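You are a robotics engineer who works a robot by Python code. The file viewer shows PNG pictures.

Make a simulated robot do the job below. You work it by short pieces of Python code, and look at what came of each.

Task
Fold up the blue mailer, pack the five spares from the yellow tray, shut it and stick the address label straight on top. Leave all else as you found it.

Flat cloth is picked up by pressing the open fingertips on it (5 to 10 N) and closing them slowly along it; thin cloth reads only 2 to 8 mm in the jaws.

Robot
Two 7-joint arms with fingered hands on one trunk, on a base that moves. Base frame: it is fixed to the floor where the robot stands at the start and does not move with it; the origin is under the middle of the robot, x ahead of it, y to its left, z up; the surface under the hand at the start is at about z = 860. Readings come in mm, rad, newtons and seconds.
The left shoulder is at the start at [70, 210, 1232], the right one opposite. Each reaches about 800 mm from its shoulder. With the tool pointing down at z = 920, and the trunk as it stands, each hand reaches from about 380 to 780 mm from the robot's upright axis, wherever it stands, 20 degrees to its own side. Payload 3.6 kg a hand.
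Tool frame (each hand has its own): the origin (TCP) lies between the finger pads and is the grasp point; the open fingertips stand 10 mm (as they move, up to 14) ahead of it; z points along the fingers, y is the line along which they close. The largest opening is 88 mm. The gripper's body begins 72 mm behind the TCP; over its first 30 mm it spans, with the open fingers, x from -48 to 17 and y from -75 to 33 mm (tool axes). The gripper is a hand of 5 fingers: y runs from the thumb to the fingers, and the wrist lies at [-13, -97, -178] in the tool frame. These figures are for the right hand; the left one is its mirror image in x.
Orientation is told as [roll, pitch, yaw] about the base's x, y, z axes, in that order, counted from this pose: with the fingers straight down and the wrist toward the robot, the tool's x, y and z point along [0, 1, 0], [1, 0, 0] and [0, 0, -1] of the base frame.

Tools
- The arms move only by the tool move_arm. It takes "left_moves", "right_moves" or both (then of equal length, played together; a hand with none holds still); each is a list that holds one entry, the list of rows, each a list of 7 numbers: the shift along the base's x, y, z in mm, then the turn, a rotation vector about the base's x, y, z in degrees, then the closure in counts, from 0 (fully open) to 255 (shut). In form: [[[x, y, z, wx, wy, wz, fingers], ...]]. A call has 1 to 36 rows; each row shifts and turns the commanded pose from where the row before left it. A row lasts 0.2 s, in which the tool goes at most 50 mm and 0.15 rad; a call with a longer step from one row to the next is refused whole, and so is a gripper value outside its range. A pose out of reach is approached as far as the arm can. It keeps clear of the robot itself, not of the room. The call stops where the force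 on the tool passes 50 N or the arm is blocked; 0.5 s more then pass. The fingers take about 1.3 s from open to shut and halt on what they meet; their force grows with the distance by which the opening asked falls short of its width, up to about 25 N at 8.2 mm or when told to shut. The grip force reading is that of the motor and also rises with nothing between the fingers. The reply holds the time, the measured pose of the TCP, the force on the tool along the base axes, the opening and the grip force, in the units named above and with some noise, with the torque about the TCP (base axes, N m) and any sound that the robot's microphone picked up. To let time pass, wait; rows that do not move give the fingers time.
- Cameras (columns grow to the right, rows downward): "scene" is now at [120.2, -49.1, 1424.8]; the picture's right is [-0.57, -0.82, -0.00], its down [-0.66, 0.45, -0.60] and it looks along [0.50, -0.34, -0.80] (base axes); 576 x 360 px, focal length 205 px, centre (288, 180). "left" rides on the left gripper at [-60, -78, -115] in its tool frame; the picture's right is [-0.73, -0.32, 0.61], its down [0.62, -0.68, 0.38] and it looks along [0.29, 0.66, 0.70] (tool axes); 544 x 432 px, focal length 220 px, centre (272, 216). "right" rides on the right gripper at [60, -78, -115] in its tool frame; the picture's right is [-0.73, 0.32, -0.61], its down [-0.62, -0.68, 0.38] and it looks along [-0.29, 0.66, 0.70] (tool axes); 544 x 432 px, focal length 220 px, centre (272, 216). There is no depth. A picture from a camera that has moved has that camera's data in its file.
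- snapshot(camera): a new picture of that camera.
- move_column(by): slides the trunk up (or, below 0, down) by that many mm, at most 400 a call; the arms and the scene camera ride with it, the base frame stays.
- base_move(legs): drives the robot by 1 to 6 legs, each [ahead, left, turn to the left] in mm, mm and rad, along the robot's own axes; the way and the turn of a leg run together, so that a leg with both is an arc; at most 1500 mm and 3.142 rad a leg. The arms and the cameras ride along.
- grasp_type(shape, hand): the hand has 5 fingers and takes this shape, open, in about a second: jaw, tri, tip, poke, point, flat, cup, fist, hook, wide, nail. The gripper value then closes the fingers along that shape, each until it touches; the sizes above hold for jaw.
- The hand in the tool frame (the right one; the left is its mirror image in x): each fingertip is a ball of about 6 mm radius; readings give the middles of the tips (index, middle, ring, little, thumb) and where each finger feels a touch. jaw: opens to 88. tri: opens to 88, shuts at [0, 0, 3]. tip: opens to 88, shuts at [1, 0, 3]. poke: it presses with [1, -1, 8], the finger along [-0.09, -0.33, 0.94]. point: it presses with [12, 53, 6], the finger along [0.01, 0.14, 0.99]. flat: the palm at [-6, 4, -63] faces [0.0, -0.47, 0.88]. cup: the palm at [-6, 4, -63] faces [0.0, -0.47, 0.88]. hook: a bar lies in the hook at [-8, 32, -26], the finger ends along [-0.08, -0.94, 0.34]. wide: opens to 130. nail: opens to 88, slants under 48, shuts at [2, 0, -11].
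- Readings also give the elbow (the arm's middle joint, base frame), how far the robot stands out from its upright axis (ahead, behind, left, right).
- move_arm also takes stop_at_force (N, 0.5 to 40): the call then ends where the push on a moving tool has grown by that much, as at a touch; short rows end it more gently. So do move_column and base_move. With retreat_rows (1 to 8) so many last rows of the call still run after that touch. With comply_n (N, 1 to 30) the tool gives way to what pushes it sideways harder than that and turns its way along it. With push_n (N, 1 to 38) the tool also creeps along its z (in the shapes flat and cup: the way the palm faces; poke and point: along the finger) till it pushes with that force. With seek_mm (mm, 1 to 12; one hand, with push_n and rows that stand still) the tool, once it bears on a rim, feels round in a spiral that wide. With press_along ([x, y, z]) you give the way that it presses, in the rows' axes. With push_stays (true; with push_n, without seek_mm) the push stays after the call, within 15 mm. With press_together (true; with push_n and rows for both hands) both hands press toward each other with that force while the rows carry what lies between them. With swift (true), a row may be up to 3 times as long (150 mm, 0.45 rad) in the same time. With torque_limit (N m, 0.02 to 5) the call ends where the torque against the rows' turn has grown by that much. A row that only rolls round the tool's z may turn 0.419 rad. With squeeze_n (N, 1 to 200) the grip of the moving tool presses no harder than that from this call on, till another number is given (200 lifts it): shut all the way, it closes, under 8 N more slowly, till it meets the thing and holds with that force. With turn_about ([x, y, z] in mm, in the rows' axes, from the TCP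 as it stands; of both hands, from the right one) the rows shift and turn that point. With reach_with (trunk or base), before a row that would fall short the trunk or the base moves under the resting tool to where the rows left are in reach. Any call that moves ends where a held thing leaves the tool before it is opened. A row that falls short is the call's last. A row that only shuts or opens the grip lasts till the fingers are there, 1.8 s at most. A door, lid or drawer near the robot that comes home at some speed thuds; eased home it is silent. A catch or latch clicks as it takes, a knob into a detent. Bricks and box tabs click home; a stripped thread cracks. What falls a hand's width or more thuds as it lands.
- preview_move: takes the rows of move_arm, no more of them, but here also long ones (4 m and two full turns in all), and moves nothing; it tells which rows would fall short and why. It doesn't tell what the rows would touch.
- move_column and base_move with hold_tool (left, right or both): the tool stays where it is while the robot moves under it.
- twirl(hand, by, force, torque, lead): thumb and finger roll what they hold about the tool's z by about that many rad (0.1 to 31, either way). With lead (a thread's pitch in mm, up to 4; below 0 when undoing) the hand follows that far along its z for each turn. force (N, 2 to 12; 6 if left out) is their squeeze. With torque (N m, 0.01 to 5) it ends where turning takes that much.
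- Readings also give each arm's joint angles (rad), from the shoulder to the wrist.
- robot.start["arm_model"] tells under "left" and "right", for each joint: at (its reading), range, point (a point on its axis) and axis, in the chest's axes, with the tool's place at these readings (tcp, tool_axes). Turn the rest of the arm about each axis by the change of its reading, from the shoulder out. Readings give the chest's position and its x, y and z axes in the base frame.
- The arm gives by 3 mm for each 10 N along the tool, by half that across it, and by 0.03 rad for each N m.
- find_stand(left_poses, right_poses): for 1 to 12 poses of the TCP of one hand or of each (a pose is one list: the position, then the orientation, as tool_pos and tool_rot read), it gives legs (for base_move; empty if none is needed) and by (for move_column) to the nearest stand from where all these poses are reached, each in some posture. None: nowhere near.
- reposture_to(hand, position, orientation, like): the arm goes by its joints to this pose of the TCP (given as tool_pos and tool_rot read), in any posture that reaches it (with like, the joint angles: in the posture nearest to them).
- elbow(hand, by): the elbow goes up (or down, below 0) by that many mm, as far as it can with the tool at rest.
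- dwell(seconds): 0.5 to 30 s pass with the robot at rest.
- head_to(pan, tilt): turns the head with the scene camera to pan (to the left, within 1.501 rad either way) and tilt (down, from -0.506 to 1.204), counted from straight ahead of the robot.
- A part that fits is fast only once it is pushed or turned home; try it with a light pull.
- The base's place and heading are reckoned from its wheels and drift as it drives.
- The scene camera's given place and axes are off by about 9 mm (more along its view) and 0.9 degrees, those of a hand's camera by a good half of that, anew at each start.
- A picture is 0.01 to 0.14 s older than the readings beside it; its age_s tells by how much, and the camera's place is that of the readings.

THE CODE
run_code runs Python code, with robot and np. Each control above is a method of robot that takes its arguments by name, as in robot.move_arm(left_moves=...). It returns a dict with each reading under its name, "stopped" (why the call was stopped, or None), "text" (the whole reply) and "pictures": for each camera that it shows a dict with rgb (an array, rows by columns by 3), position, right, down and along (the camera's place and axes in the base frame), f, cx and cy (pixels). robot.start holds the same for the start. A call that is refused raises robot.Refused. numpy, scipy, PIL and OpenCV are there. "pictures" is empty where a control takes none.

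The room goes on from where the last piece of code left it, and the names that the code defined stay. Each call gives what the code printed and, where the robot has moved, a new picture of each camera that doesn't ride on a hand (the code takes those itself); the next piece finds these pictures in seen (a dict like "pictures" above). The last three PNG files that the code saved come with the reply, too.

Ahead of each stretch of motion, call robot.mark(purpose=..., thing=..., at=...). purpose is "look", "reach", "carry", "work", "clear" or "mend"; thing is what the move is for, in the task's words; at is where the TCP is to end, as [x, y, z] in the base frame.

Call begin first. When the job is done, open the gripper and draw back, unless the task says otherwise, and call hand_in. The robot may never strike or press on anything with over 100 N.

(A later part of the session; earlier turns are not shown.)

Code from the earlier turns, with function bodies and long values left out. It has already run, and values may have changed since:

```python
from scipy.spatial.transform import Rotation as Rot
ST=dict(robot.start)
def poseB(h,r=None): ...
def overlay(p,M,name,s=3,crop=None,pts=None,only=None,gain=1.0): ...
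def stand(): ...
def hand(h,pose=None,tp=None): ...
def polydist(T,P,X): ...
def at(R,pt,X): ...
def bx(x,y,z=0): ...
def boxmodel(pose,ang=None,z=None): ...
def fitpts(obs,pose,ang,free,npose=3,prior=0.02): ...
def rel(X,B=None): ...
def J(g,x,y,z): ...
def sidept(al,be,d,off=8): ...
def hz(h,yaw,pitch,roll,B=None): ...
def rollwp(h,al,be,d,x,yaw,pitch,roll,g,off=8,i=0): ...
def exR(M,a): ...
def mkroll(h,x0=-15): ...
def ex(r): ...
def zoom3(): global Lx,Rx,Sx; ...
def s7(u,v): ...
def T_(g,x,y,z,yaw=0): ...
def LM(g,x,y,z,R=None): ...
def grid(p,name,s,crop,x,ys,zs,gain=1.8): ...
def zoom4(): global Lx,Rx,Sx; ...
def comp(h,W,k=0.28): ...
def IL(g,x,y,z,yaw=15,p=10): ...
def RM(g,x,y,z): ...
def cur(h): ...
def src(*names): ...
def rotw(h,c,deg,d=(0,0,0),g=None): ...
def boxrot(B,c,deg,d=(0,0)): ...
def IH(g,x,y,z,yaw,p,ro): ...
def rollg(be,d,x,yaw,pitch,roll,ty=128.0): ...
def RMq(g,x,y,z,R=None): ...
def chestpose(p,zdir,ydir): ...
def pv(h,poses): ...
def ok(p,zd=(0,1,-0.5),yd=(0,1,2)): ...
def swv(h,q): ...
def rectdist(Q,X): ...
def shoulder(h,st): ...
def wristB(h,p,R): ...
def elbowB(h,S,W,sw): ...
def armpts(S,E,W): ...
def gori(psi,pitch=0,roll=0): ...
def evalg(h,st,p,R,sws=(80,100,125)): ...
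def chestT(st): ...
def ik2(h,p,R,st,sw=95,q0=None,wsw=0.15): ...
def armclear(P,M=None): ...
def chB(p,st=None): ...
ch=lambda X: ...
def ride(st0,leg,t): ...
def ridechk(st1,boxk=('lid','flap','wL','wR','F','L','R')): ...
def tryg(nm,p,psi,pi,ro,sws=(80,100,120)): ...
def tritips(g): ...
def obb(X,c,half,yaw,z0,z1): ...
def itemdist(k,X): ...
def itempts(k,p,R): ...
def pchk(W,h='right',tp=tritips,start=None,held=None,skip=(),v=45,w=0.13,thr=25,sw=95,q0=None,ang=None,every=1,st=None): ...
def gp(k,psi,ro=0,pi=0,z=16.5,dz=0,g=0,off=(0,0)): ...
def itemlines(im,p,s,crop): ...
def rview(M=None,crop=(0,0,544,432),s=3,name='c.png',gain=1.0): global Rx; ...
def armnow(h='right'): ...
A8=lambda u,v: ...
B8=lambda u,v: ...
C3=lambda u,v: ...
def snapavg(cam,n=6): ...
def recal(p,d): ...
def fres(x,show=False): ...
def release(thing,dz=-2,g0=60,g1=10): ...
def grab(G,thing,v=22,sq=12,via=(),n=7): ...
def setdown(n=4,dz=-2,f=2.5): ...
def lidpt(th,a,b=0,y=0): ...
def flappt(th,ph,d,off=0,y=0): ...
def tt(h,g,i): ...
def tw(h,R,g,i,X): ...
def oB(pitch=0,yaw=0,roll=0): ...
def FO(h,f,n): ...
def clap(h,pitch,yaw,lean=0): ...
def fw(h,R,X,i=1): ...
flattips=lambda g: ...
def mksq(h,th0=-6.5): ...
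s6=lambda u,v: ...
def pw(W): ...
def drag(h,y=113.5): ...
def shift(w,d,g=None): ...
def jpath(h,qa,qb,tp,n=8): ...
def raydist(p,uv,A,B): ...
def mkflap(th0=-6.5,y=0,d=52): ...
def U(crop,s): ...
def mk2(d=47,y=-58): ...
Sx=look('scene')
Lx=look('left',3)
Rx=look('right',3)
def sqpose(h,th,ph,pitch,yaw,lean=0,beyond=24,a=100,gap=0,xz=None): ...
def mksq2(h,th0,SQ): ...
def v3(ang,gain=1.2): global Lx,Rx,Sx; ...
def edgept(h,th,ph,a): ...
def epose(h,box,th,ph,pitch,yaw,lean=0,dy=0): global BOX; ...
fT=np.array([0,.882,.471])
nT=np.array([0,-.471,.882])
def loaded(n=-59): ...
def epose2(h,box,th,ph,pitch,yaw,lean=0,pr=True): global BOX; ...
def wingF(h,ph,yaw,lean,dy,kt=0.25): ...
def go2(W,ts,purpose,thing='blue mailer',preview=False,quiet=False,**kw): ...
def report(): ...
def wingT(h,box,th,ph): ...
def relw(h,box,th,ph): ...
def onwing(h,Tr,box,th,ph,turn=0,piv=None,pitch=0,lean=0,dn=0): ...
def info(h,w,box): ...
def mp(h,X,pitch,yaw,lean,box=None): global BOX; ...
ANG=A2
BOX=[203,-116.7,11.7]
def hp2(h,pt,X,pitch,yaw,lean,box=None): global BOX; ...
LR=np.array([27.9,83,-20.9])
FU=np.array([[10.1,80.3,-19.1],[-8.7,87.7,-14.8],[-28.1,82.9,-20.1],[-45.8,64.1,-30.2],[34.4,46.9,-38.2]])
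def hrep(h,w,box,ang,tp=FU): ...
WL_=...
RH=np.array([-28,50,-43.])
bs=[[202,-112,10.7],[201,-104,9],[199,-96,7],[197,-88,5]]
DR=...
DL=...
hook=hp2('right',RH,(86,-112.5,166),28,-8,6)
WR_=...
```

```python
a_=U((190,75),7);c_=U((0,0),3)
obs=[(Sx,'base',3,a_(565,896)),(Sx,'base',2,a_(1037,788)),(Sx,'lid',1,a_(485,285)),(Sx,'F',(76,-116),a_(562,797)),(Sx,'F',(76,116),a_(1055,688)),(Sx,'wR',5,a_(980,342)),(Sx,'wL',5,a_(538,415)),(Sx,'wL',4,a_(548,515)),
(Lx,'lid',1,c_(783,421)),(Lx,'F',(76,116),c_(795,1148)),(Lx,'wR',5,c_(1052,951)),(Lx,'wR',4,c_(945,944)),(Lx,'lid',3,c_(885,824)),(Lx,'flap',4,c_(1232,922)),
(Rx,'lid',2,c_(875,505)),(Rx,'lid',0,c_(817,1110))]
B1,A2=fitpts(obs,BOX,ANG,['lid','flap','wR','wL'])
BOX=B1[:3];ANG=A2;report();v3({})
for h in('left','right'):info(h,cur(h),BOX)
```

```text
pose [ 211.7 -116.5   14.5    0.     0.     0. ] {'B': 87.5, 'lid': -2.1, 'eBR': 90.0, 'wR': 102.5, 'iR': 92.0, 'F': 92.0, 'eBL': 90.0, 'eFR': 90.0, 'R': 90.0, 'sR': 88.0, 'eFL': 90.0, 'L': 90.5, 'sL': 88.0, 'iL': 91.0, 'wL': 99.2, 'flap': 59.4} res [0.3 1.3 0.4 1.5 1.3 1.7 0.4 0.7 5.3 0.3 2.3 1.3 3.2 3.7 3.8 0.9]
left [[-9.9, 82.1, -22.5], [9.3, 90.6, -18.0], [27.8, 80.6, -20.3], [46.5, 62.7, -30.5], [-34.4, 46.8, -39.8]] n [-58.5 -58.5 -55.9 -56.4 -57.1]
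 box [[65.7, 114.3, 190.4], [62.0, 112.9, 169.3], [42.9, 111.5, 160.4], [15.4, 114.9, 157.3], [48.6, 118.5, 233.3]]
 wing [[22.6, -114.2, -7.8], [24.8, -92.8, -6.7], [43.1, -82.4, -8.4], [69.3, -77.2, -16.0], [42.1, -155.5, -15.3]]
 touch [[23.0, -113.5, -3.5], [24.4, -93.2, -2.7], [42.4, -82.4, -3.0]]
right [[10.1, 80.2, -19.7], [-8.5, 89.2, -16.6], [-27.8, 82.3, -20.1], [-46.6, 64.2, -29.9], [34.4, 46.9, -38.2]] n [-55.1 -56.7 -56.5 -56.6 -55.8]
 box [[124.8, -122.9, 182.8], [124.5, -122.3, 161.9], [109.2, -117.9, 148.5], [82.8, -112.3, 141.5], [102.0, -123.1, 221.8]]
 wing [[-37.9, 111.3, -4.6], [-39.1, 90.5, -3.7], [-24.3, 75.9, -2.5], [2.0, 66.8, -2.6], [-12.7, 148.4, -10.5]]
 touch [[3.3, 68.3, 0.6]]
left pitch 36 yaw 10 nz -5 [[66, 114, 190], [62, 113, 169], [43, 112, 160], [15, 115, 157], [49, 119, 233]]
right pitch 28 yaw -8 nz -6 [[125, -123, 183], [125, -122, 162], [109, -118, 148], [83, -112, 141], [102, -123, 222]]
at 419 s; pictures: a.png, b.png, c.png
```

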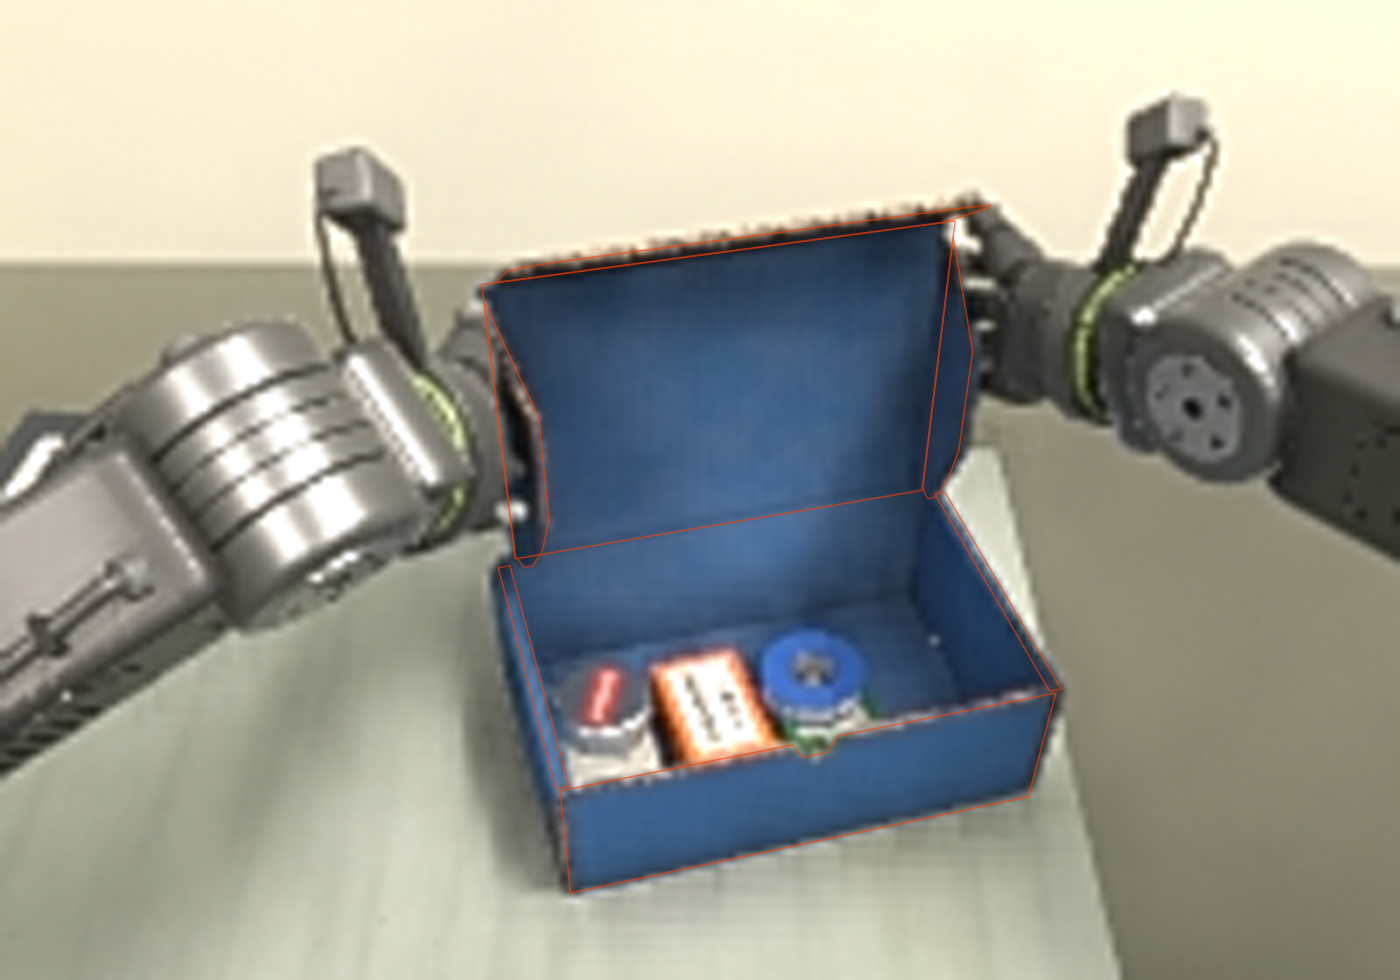

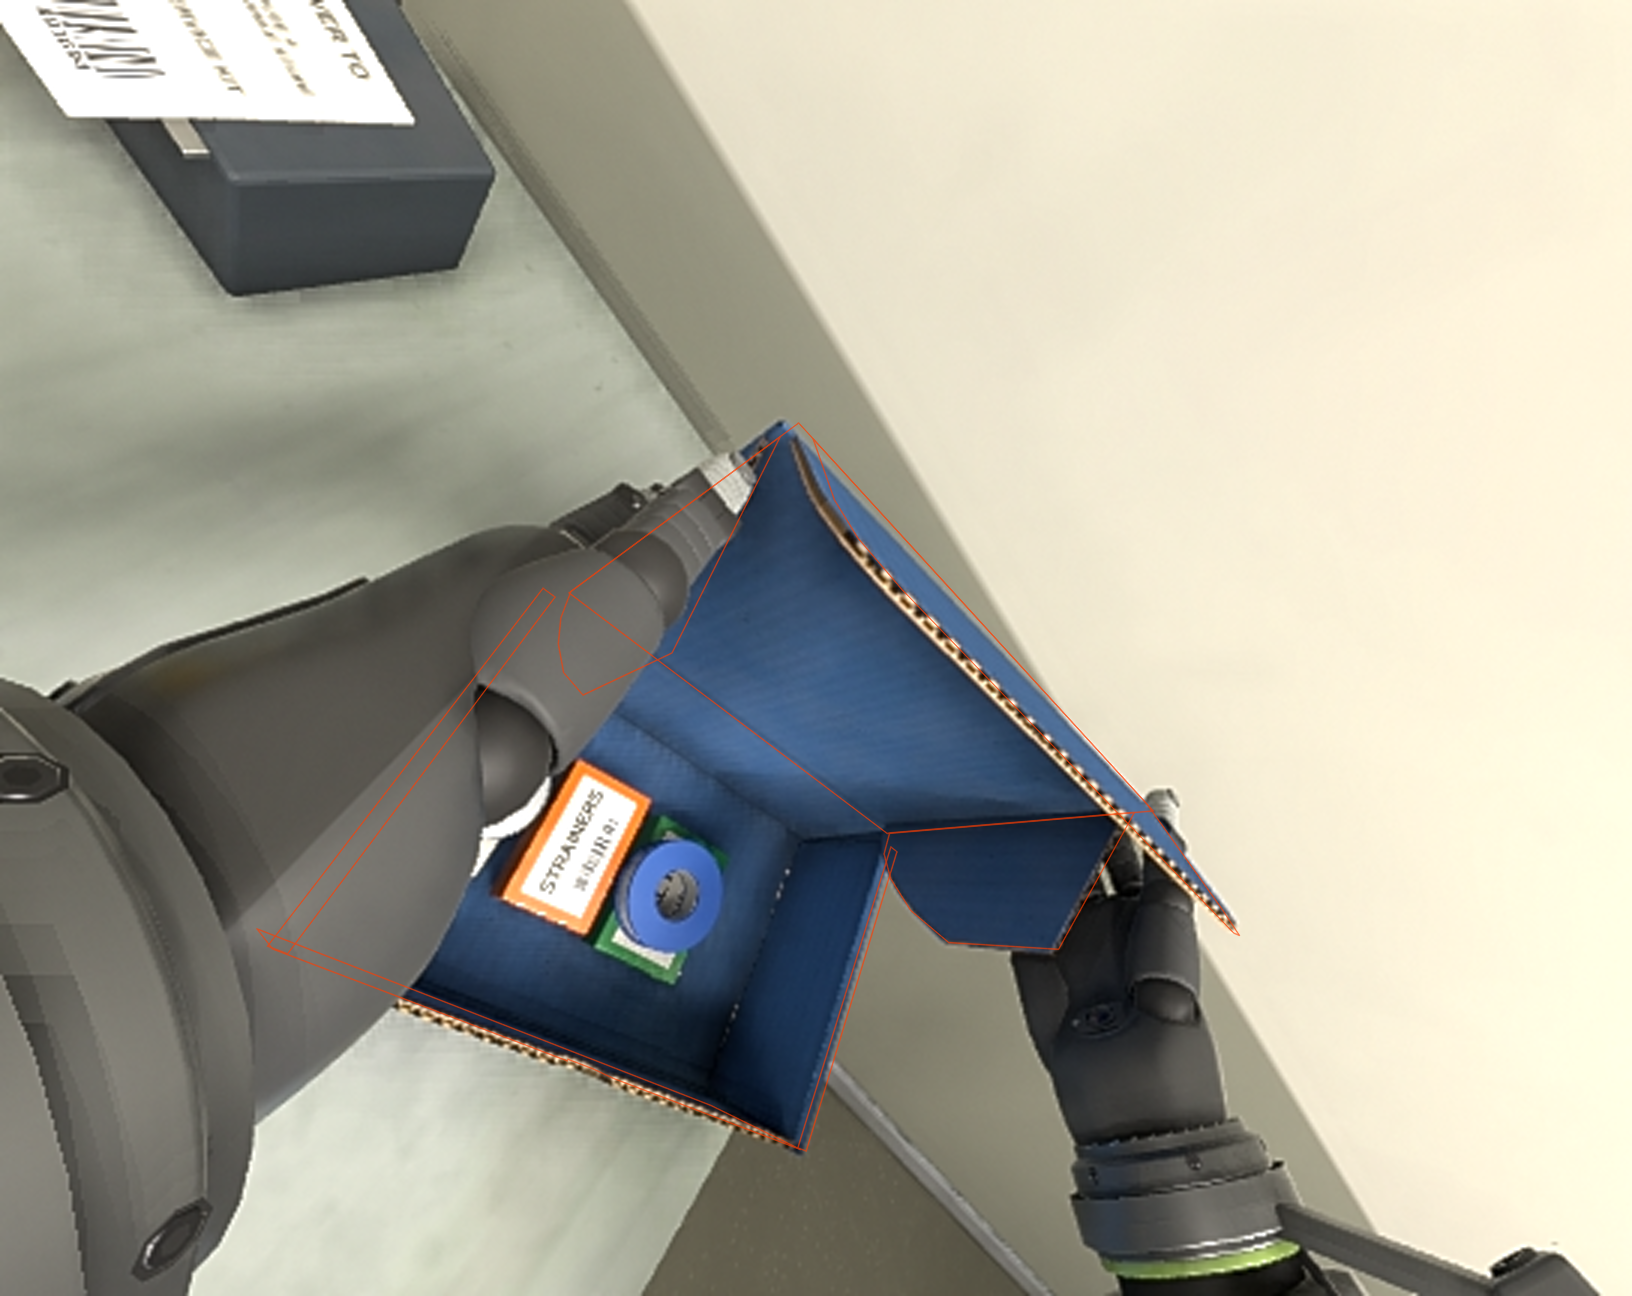

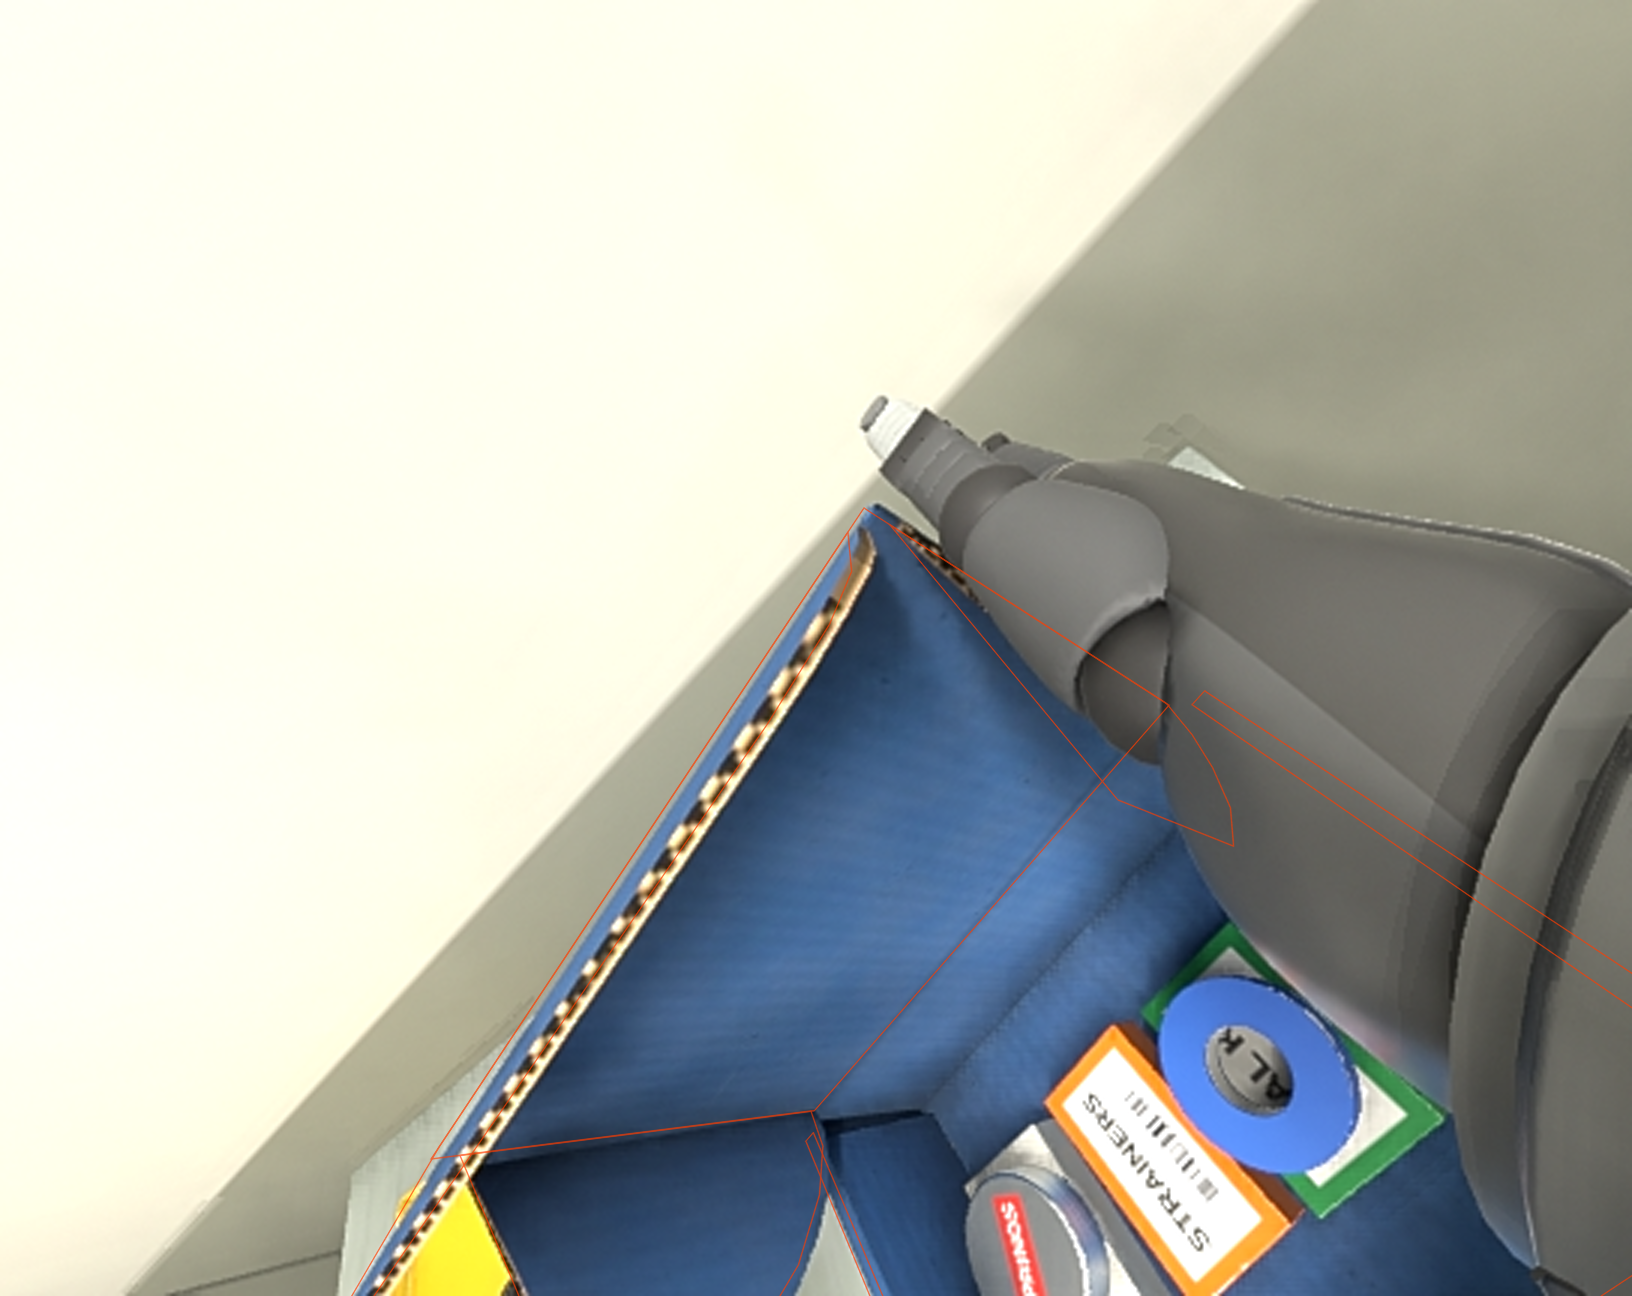

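```python
th0=ANG['lid']-2.5
PT={'right':np.array(ST['right_fingertips'][3]),'left':np.mean(ST['left_fingertips'][:3],0)}
def lidco(h):
    p,R=poseB(h);X=rel(p+R@PT[h]);t=np.radians(th0);d=X-lidpt(th0,0);return (-d[0]*np.sin(t)+d[2]*np.cos(t),-d[0]*np.cos(t)-d[2]*np.sin(t),X[1])
LC={h:lidco(h) for h in PT};print(LC)
def dp(h,box,th,p,yw,ln,da=0,db=0,dy=0,dz=0):
    a,b,y=LC[h];return hp2(h,PT[h],lidpt(th,a+da,b+db,y-np.sign(y)*dy)+[0,0,dz],p,yw,ln,box)
for h,a in(('left',(36,6.8,5)),('right',(28,-10.8,6))):
    w=dp(h,BOX,th0,*a);print((w[0]-poseB(h)[0]).round(1),Rot.from_matrix(w[1]@poseB(h)[1].T).as_rotvec(degrees=True).round(1))
bs=[[211.3,-115,14.3],[210.5,-112,13.8],[209.5,-108,13]]
DR=[dp('right',b,th,p,yw,ln,dy=dy,dz=dz) for b,(th,p,yw,ln,dy,dz) in zip(bs,((5,23,-7,5.5,0,-1),(17,19,-5,5.5,0,-2),(30,17,-1,6,-1,-3)))]
DL=[dp('left',b,th,p,yw,ln,dy=dy,dz=dz) for b,(th,p,yw,ln,dy,dz) in zip(bs,((5,33,6.8,5,0,-1),(17,31,7,5,0,-2),(30,30,8,6,0,-3)))]
for b,l,w,th in zip(bs,DL,DR,(5,17,30)):
    for h,x in(('left',l),('right',w)):
        info(h,x,b);hrep(h,x,b,{'wR':96,'wL':98,'lid':th+2.5},np.array(ST[h+'_fingertips'])*([-1,1,1] if h=='left' else 1));q,e,mg,P=ik2(h,*x[:2],stand(),sw=70);print('  ',q.round(2),round(e),np.round(mg,2))
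go2({'left':DL,'right':DR},[2.5,5,8],None,preview=True);
```

```text
{'right': (np.float64(66.7610462975048), np.float64(2.4858043414771105), np.float64(-112.29062564988482)), 'left': (np.float64(96.45752522415229), np.float64(30.95151179062607), np.float64(112.89263603708852))}
[-0.4  0.4  0.1] [-0.1  0.  -0.4]
[ 0.3 -0.4  0.4] [ 0.4  0.2 -0. ]
left pitch 33 yaw 10 nz -5 [[49, 114, 185], [46, 113, 163], [27, 111, 153], [0, 115, 149], [29, 119, 226]]
   {'wL:index': 0, 'wL:middle': -1, 'wL:ring': 0}
   [ 0.92  0.56 -1.03  1.89  0.36 -1.02  2.73] 0 [0.28 7.  ]
right pitch 23 yaw -5 nz -5 [[111, -120, 185], [112, -120, 164], [98, -116, 149], [72, -112, 140], [85, -121, 222]]
   {'lid:little': -2, 'lid:ring': 1, 'lid:thumb': 3, 'wR:index': 4, 'wR:little': -5, 'wR:middle': 2, 'wR:palm': -5, 'wR:ring': 0}
   [ 1.08  0.6  -1.13  1.29  1.27 -0.34  1.71] 0 [1. 2.]
left pitch 31 yaw 10 nz -5 [[30, 114, 174], [28, 113, 152], [9, 111, 142], [-18, 115, 136], [9, 119, 215]]
   {'wL:index': -1, 'wL:middle': -1, 'wL:ring': 0}
   [ 0.83  0.57 -1.    1.96  0.26 -1.02  2.73] 0 [0.28 7.  ]
right pitch 19 yaw -3 nz -5 [[94, -119, 183], [97, -118, 163], [83, -115, 147], [58, -112, 136], [66, -120, 218]]
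   {'lid:index': 4, 'lid:little': -2, 'lid:middle': 3, 'lid:ring': 1, 'lid:thumb': 3, 'wR:index': 3, 'wR:little': -5, 'wR:middle': 2, 'wR:palm': -4, 'wR:ring': 0}
   [ 1.01  0.65 -1.11  1.38  1.21 -0.26  1.72] 0 [1.05 2.  ]
left pitch 30 yaw 11 nz -6 [[12, 115, 158], [10, 113, 136], [-8, 111, 126], [-35, 115, 120], [-9, 121, 198]]
   {'wL:index': -1, 'wL:middle': -1, 'wL:ring': 1}
   [ 0.74  0.6  -0.98  2.01  0.2  -0.96  2.73] 0 [0.28 7.  ]
right pitch 17 yaw 1 nz -6 [[79, -118, 177], [83, -117, 156], [70, -115, 140], [44, -113, 128], [50, -121, 211]]
   {'lid:little': -1, 'lid:palm': 2, 'lid:ring': 3, 'flap:collar': 3, 'wR:little': -4, 'wR:middle': 4, 'wR:palm': 0, 'wR:ring': 2}
   [ 0.95  0.69 -1.08  1.42  1.45 -0.22  1.44] 0 [1.09 4.  ]
every row is in reach
at 419 s; pictures: scene
```

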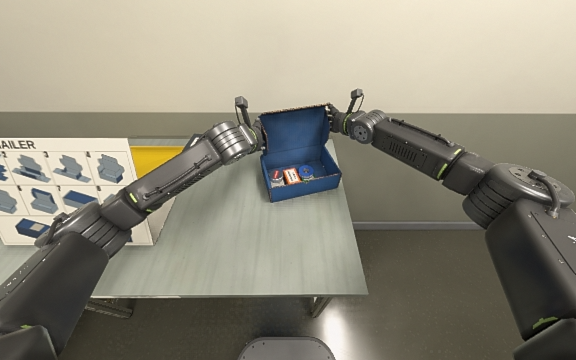

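```python
r=go2({'left':DL,'right':DR},[3,6,9],'work','blue mailer (lid)')
BOX=list(bs[-1]);ANG.update(wL=98,wR=91,lid=32.5);report();v3({})
```

```text
t 421.4 stopped None
left B [142.3 -55.9 189.9] rot [-1.404  0.517  0.379] F [0.  1.7 1.6] gap 0.2 gf 0.2 q [ 0.68  0.57 -0.9   2.01  0.22 -0.98  2.65]
right B [ 240.  -164.3  193.6] rot [ 1.534  0.309 -0.483] F [ 1.  -1.9  0.2] gap 80.5 gf 0.0 q [ 1.18  0.75 -1.46  1.44  1.15 -0.02  1.96]
 err left [ 0.2 -1.6  0.2] [-0.1  0.4 -0. ]
 err right [-1.3  0.4 -1.1] [ 0.5 -0.2  0.1]
['left_touch: [[-9.7, 79.1, -14.2], [8.8, 87.2, -10.0], -, -, -]', 'right_touch: [-, -, -, [-46.9, 60.4, -26.0], -]']
left [[-10.3, 78.7, -18.7], [9.3, 87.9, -15.3], [26.8, 82.0, -19.6], [46.5, 62.7, -30.5], [-34.4, 46.8, -39.8]] n [-53.6 -54.9 -55.9 -56.4 -57.1]
 box [[10.2, 108.4, 158.7], [8.5, 107.7, 136.9], [-6.5, 109.6, 125.4], [-35.3, 113.5, 119.6], [-9.1, 119.0, 198.2]]
 wing [[18.5, -107.7, -0.8], [30.8, -89.6, -1.8], [49.1, -87.2, -6.3], [76.1, -96.6, -14.1], [14.1, -151.5, -10.9]]
 touch [[18.7, -105.9, 3.4], [30.6, -89.0, 3.5]]
right [[10.1, 80.2, -19.7], [-8.5, 89.2, -16.6], [-26.7, 82.1, -21.4], [-47.1, 61.8, -29.3], [34.4, 46.9, -38.2]] n [-55.1 -56.7 -57.5 -55.  -55.8]
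 box [[78.0, -116.6, 175.7], [81.7, -115.9, 155.2], [68.3, -114.9, 140.2], [41.8, -110.4, 127.2], [48.4, -120.6, 209.6]]
 wing [[-48.9, 88.5, -5.6], [-41.8, 68.8, -5.0], [-22.7, 62.5, -4.3], [6.8, 64.6, -0.3], [-40.3, 132.6, -9.8]]
 touch [[6.3, 64.8, 3.2]]
at 421 s; pictures: scene, a.png, b.png, c.png
```

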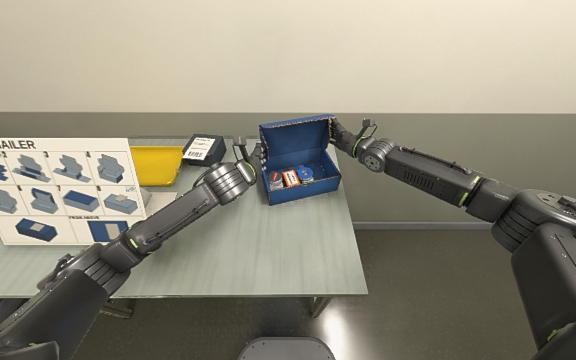

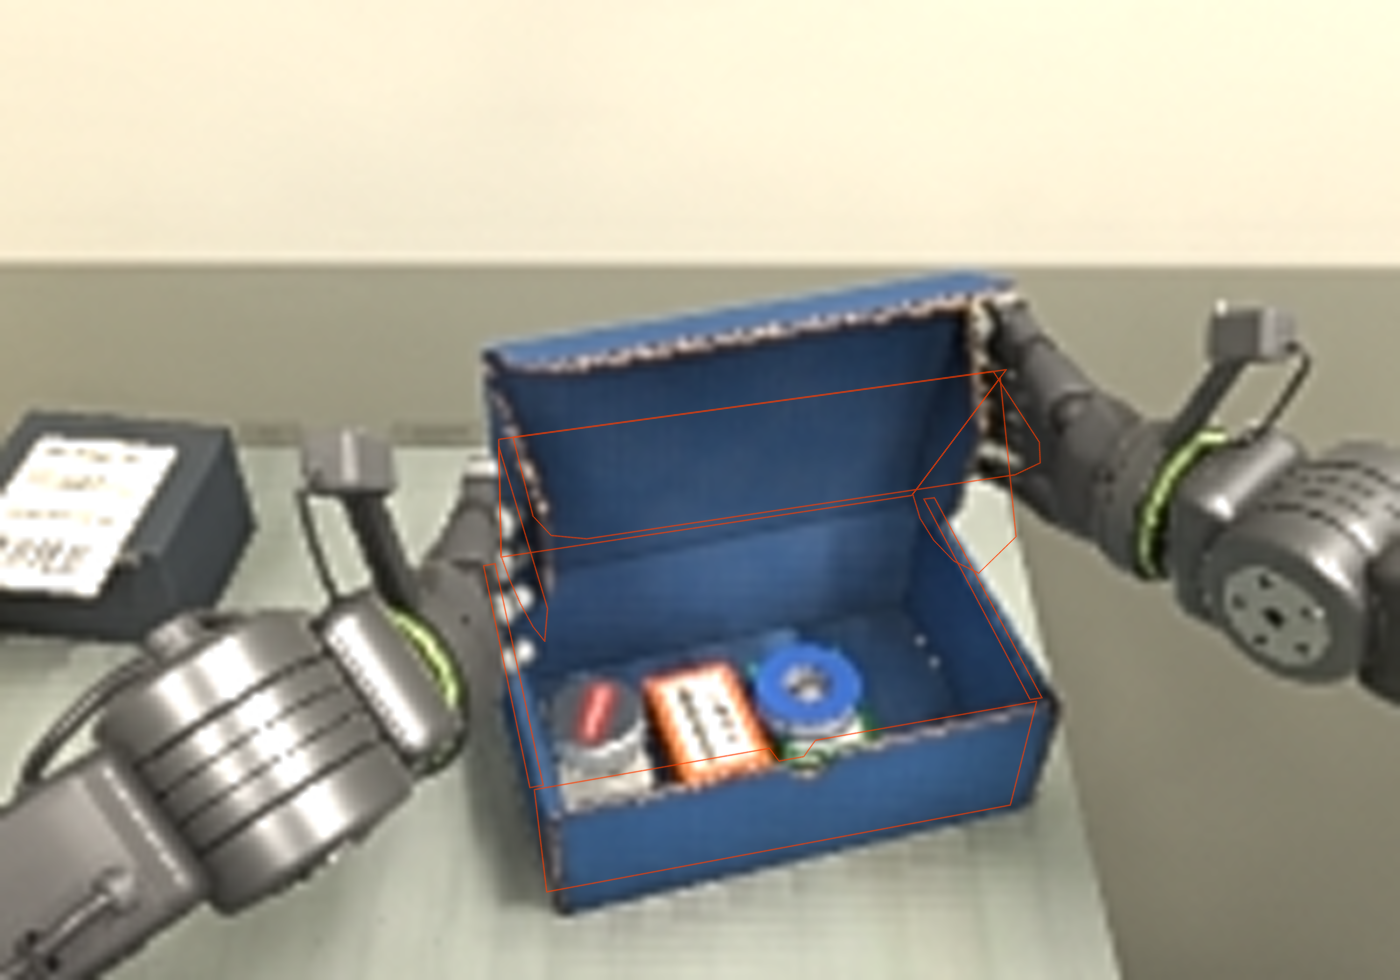

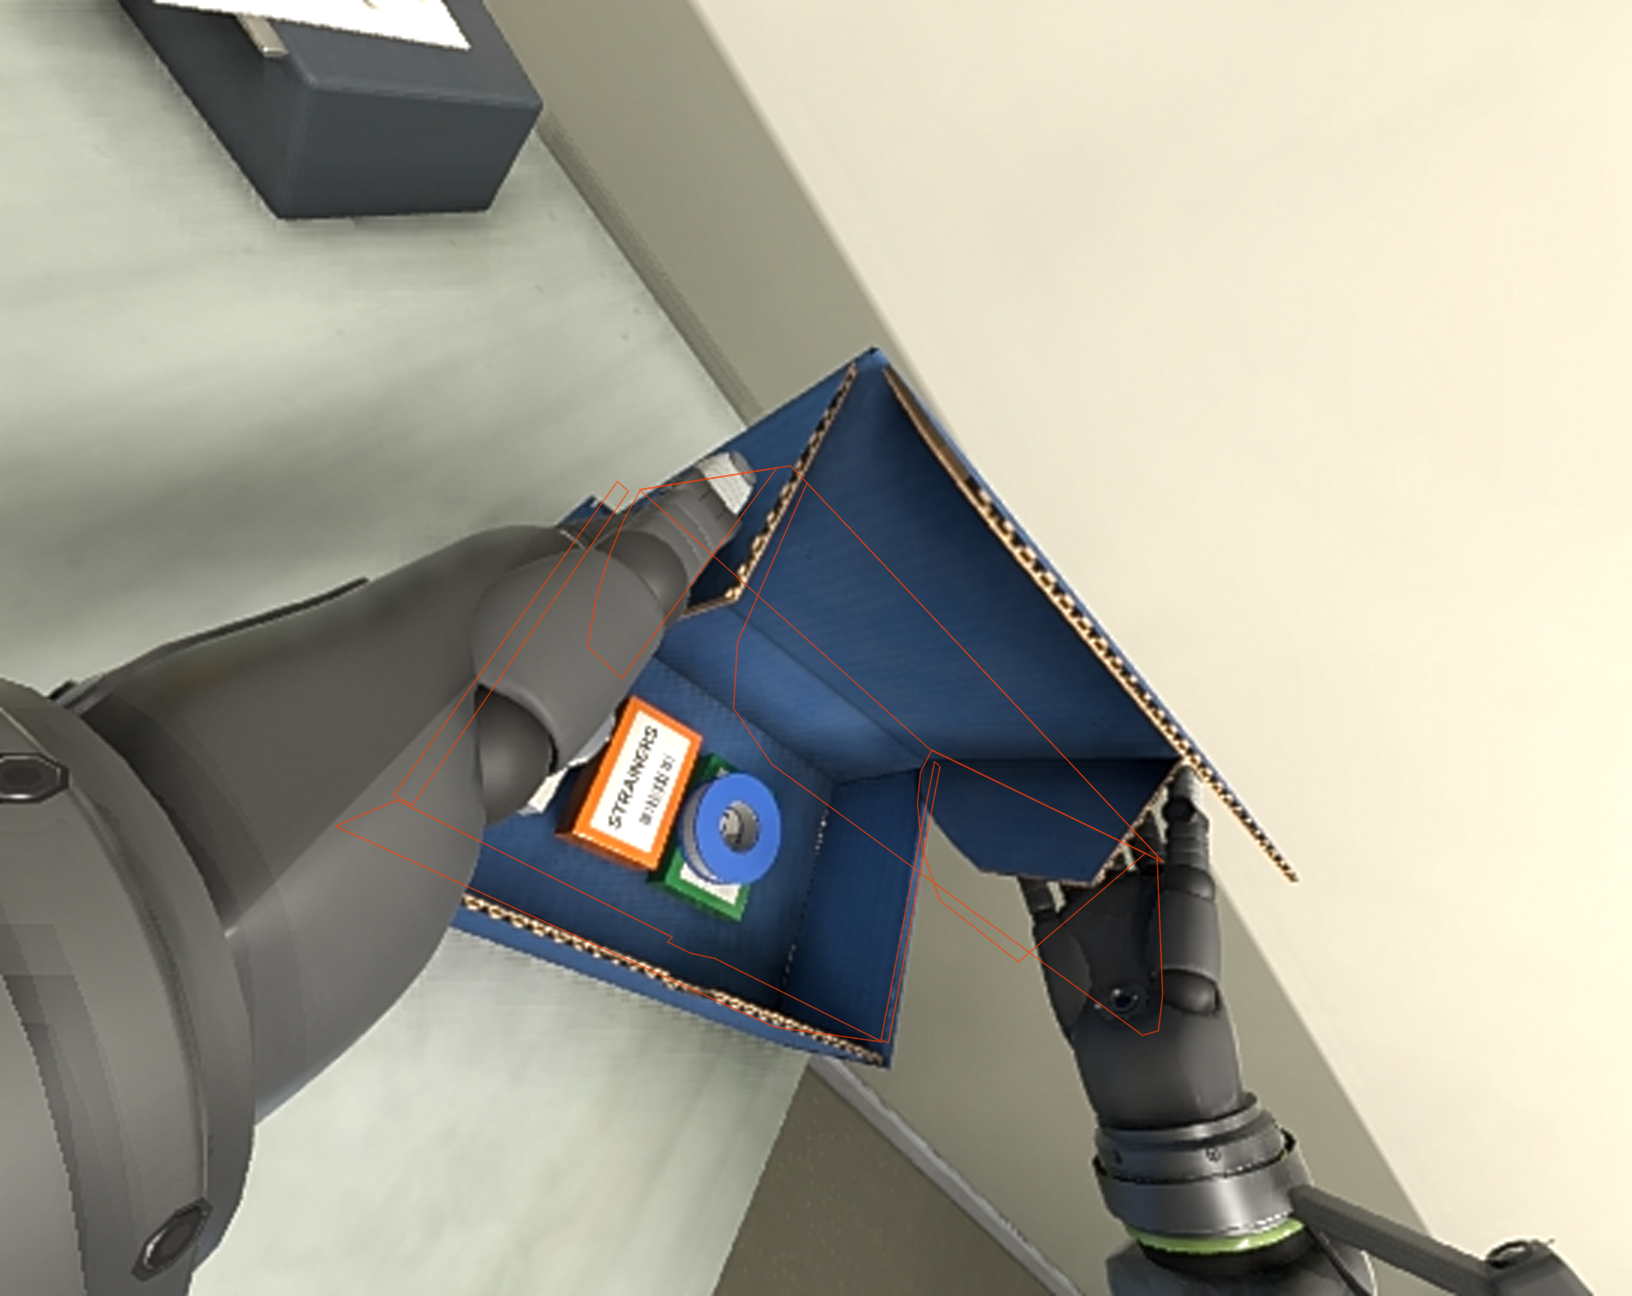

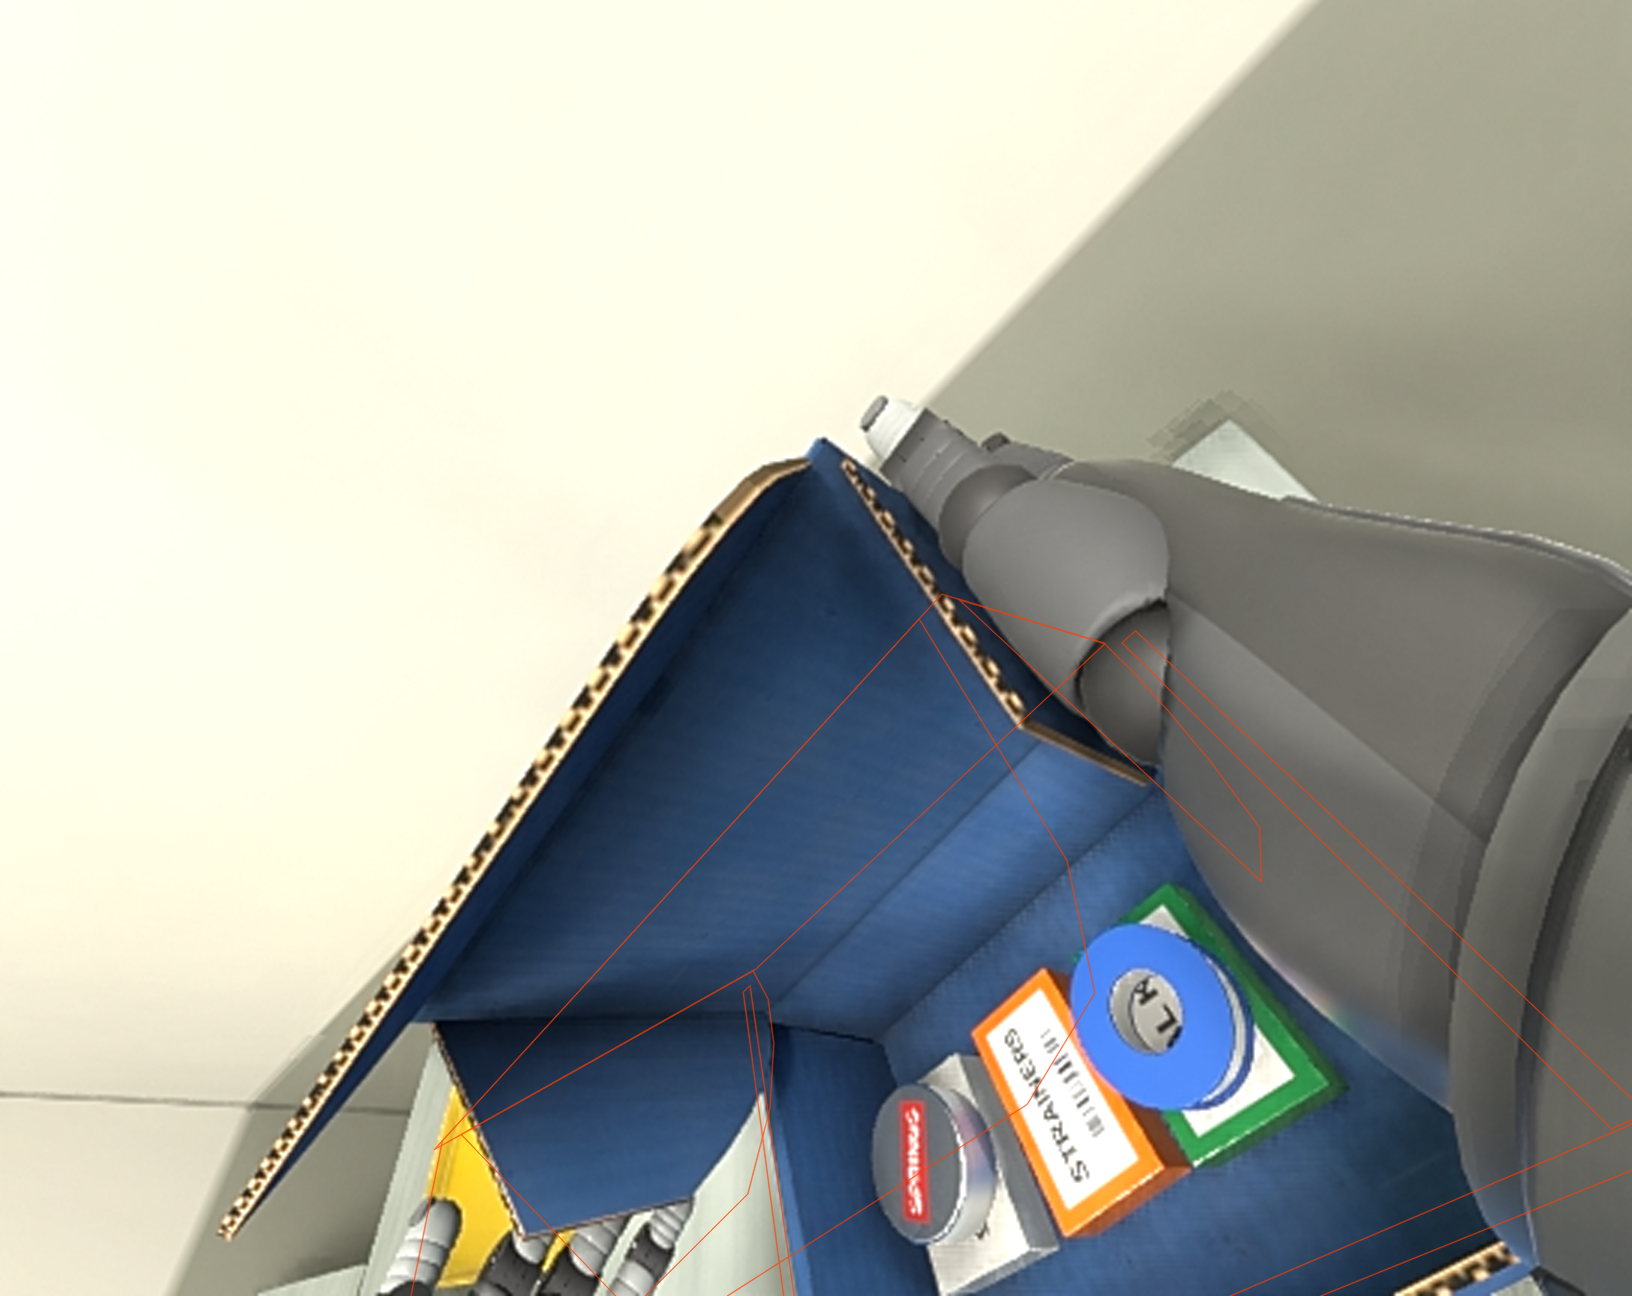

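```python
a_=U((190,75),7);c_=U((0,0),3)
obs=[(Sx,'base',3,a_(560,915)),(Sx,'base',2,a_(1035,800)),(Sx,'lid',1,a_(484,355)),(Sx,'F',(76,-116),a_(555,815)),(Sx,'F',(76,116),a_(1050,698)),(Sx,'wL',5,a_(545,500)),
(Lx,'lid',1,c_(873,348)),(Lx,'F',(76,116),c_(882,1063)),(Lx,'wR',5,c_(1095,884)),(Lx,'wR',4,c_(980,873)),(Lx,'flap',4,c_(1293,876)),(Lx,'wL',5,c_(735,598)),
(Rx,'lid',2,c_(822,438)),(Rx,'lid',0,c_(772,1012)),(Rx,'wR',5,c_(1022,722)),(Rx,'wR',4,c_(1147,783)),(Rx,'wL',5,c_(523,1236)),(Rx,'wL',4,c_(692,1198)),(Rx,'flap',3,c_(228,1228))]
B1,A2=fitpts(obs,BOX,{**ANG,'lid':14,'wR':100,'wL':100},['lid','flap','wR','wL'])
BOX=B1[:3];ANG=A2;th0=ANG['lid']-2.5;report()
for h in('left','right'):info(h,cur(h),BOX)
M=boxmodel(BOX,ANG);o=['lid','flap','wL','wR','F','sL','sR']
overlay(Sx,None,'a.png',14,(245,105,350,215),gain=1.5);overlay(Lx,M,'b.png',5,(150,100,450,370),gain=1.6,only=o);overlay(Rx,M,'c.png',4,(60,110,460,432),gain=1.8,only=o)
```

```text
pose [ 199.9 -114.7   15.5    0.     0.     0. ] {'B': 87.5, 'lid': 11.6, 'eBR': 90.0, 'wR': 100.9, 'iR': 92.0, 'F': 92.0, 'eBL': 90.0, 'eFR': 90.0, 'R': 90.0, 'sR': 88.0, 'eFL': 90.0, 'L': 90.5, 'sL': 88.0, 'iL': 91.0, 'wL': 96.6, 'flap': 56.6} res [0.6 1.5 0.7 1.7 1.6 1.9 4.8 1.8 2.7 3.3 3.6 0.9 3.4 5.  0.6 2.5 3.1 5.6
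 2.7]
left [[-10.3, 78.7, -18.7], [9.3, 87.9, -15.3], [26.8, 82.0, -19.6], [46.5, 62.7, -30.5], [-34.4, 46.8, -39.8]] n [-53.6 -54.9 -55.9 -56.4 -57.1]
 box [[26.0, 111.8, 158.7], [24.3, 111.1, 136.9], [9.4, 113.7, 125.4], [-19.2, 118.9, 119.6], [7.1, 123.2, 198.2]]
 wing [[39.6, -91.5, -6.2], [44.8, -70.2, -6.1], [60.9, -61.2, -10.6], [89.3, -60.1, -19.1], [50.6, -133.5, -19.0]]
 touch [[39.3, -90.0, -1.9], [44.5, -70.1, -0.8]]
right [[10.1, 80.2, -19.7], [-8.5, 89.2, -16.6], [-26.7, 82.1, -21.4], [-47.1, 61.8, -29.3], [34.4, 46.9, -38.2]] n [-55.1 -56.7 -57.5 -55.  -55.8]
 box [[83.9, -116.0, 175.7], [87.6, -115.4, 155.2], [74.3, -113.8, 140.2], [48.0, -108.2, 127.2], [54.1, -118.7, 209.6]]
 wing [[-20.5, 99.1, -2.0], [-20.8, 78.3, -1.3], [-5.3, 65.6, -2.7], [23.3, 56.9, -2.5], [2.6, 137.3, -9.2]]
 touch [[23.3, 57.3, 1.1]]
left pitch 30 yaw 14 nz -6 [[26, 112, 159], [24, 111, 137], [9, 114, 125], [-19, 119, 120], [7, 123, 198]]
right pitch 17 yaw -1 nz -6 [[84, -116, 176], [88, -115, 155], [74, -114, 140], [48, -108, 127], [54, -119, 210]]
at 421 s; pictures: a.png, b.png, c.png
```

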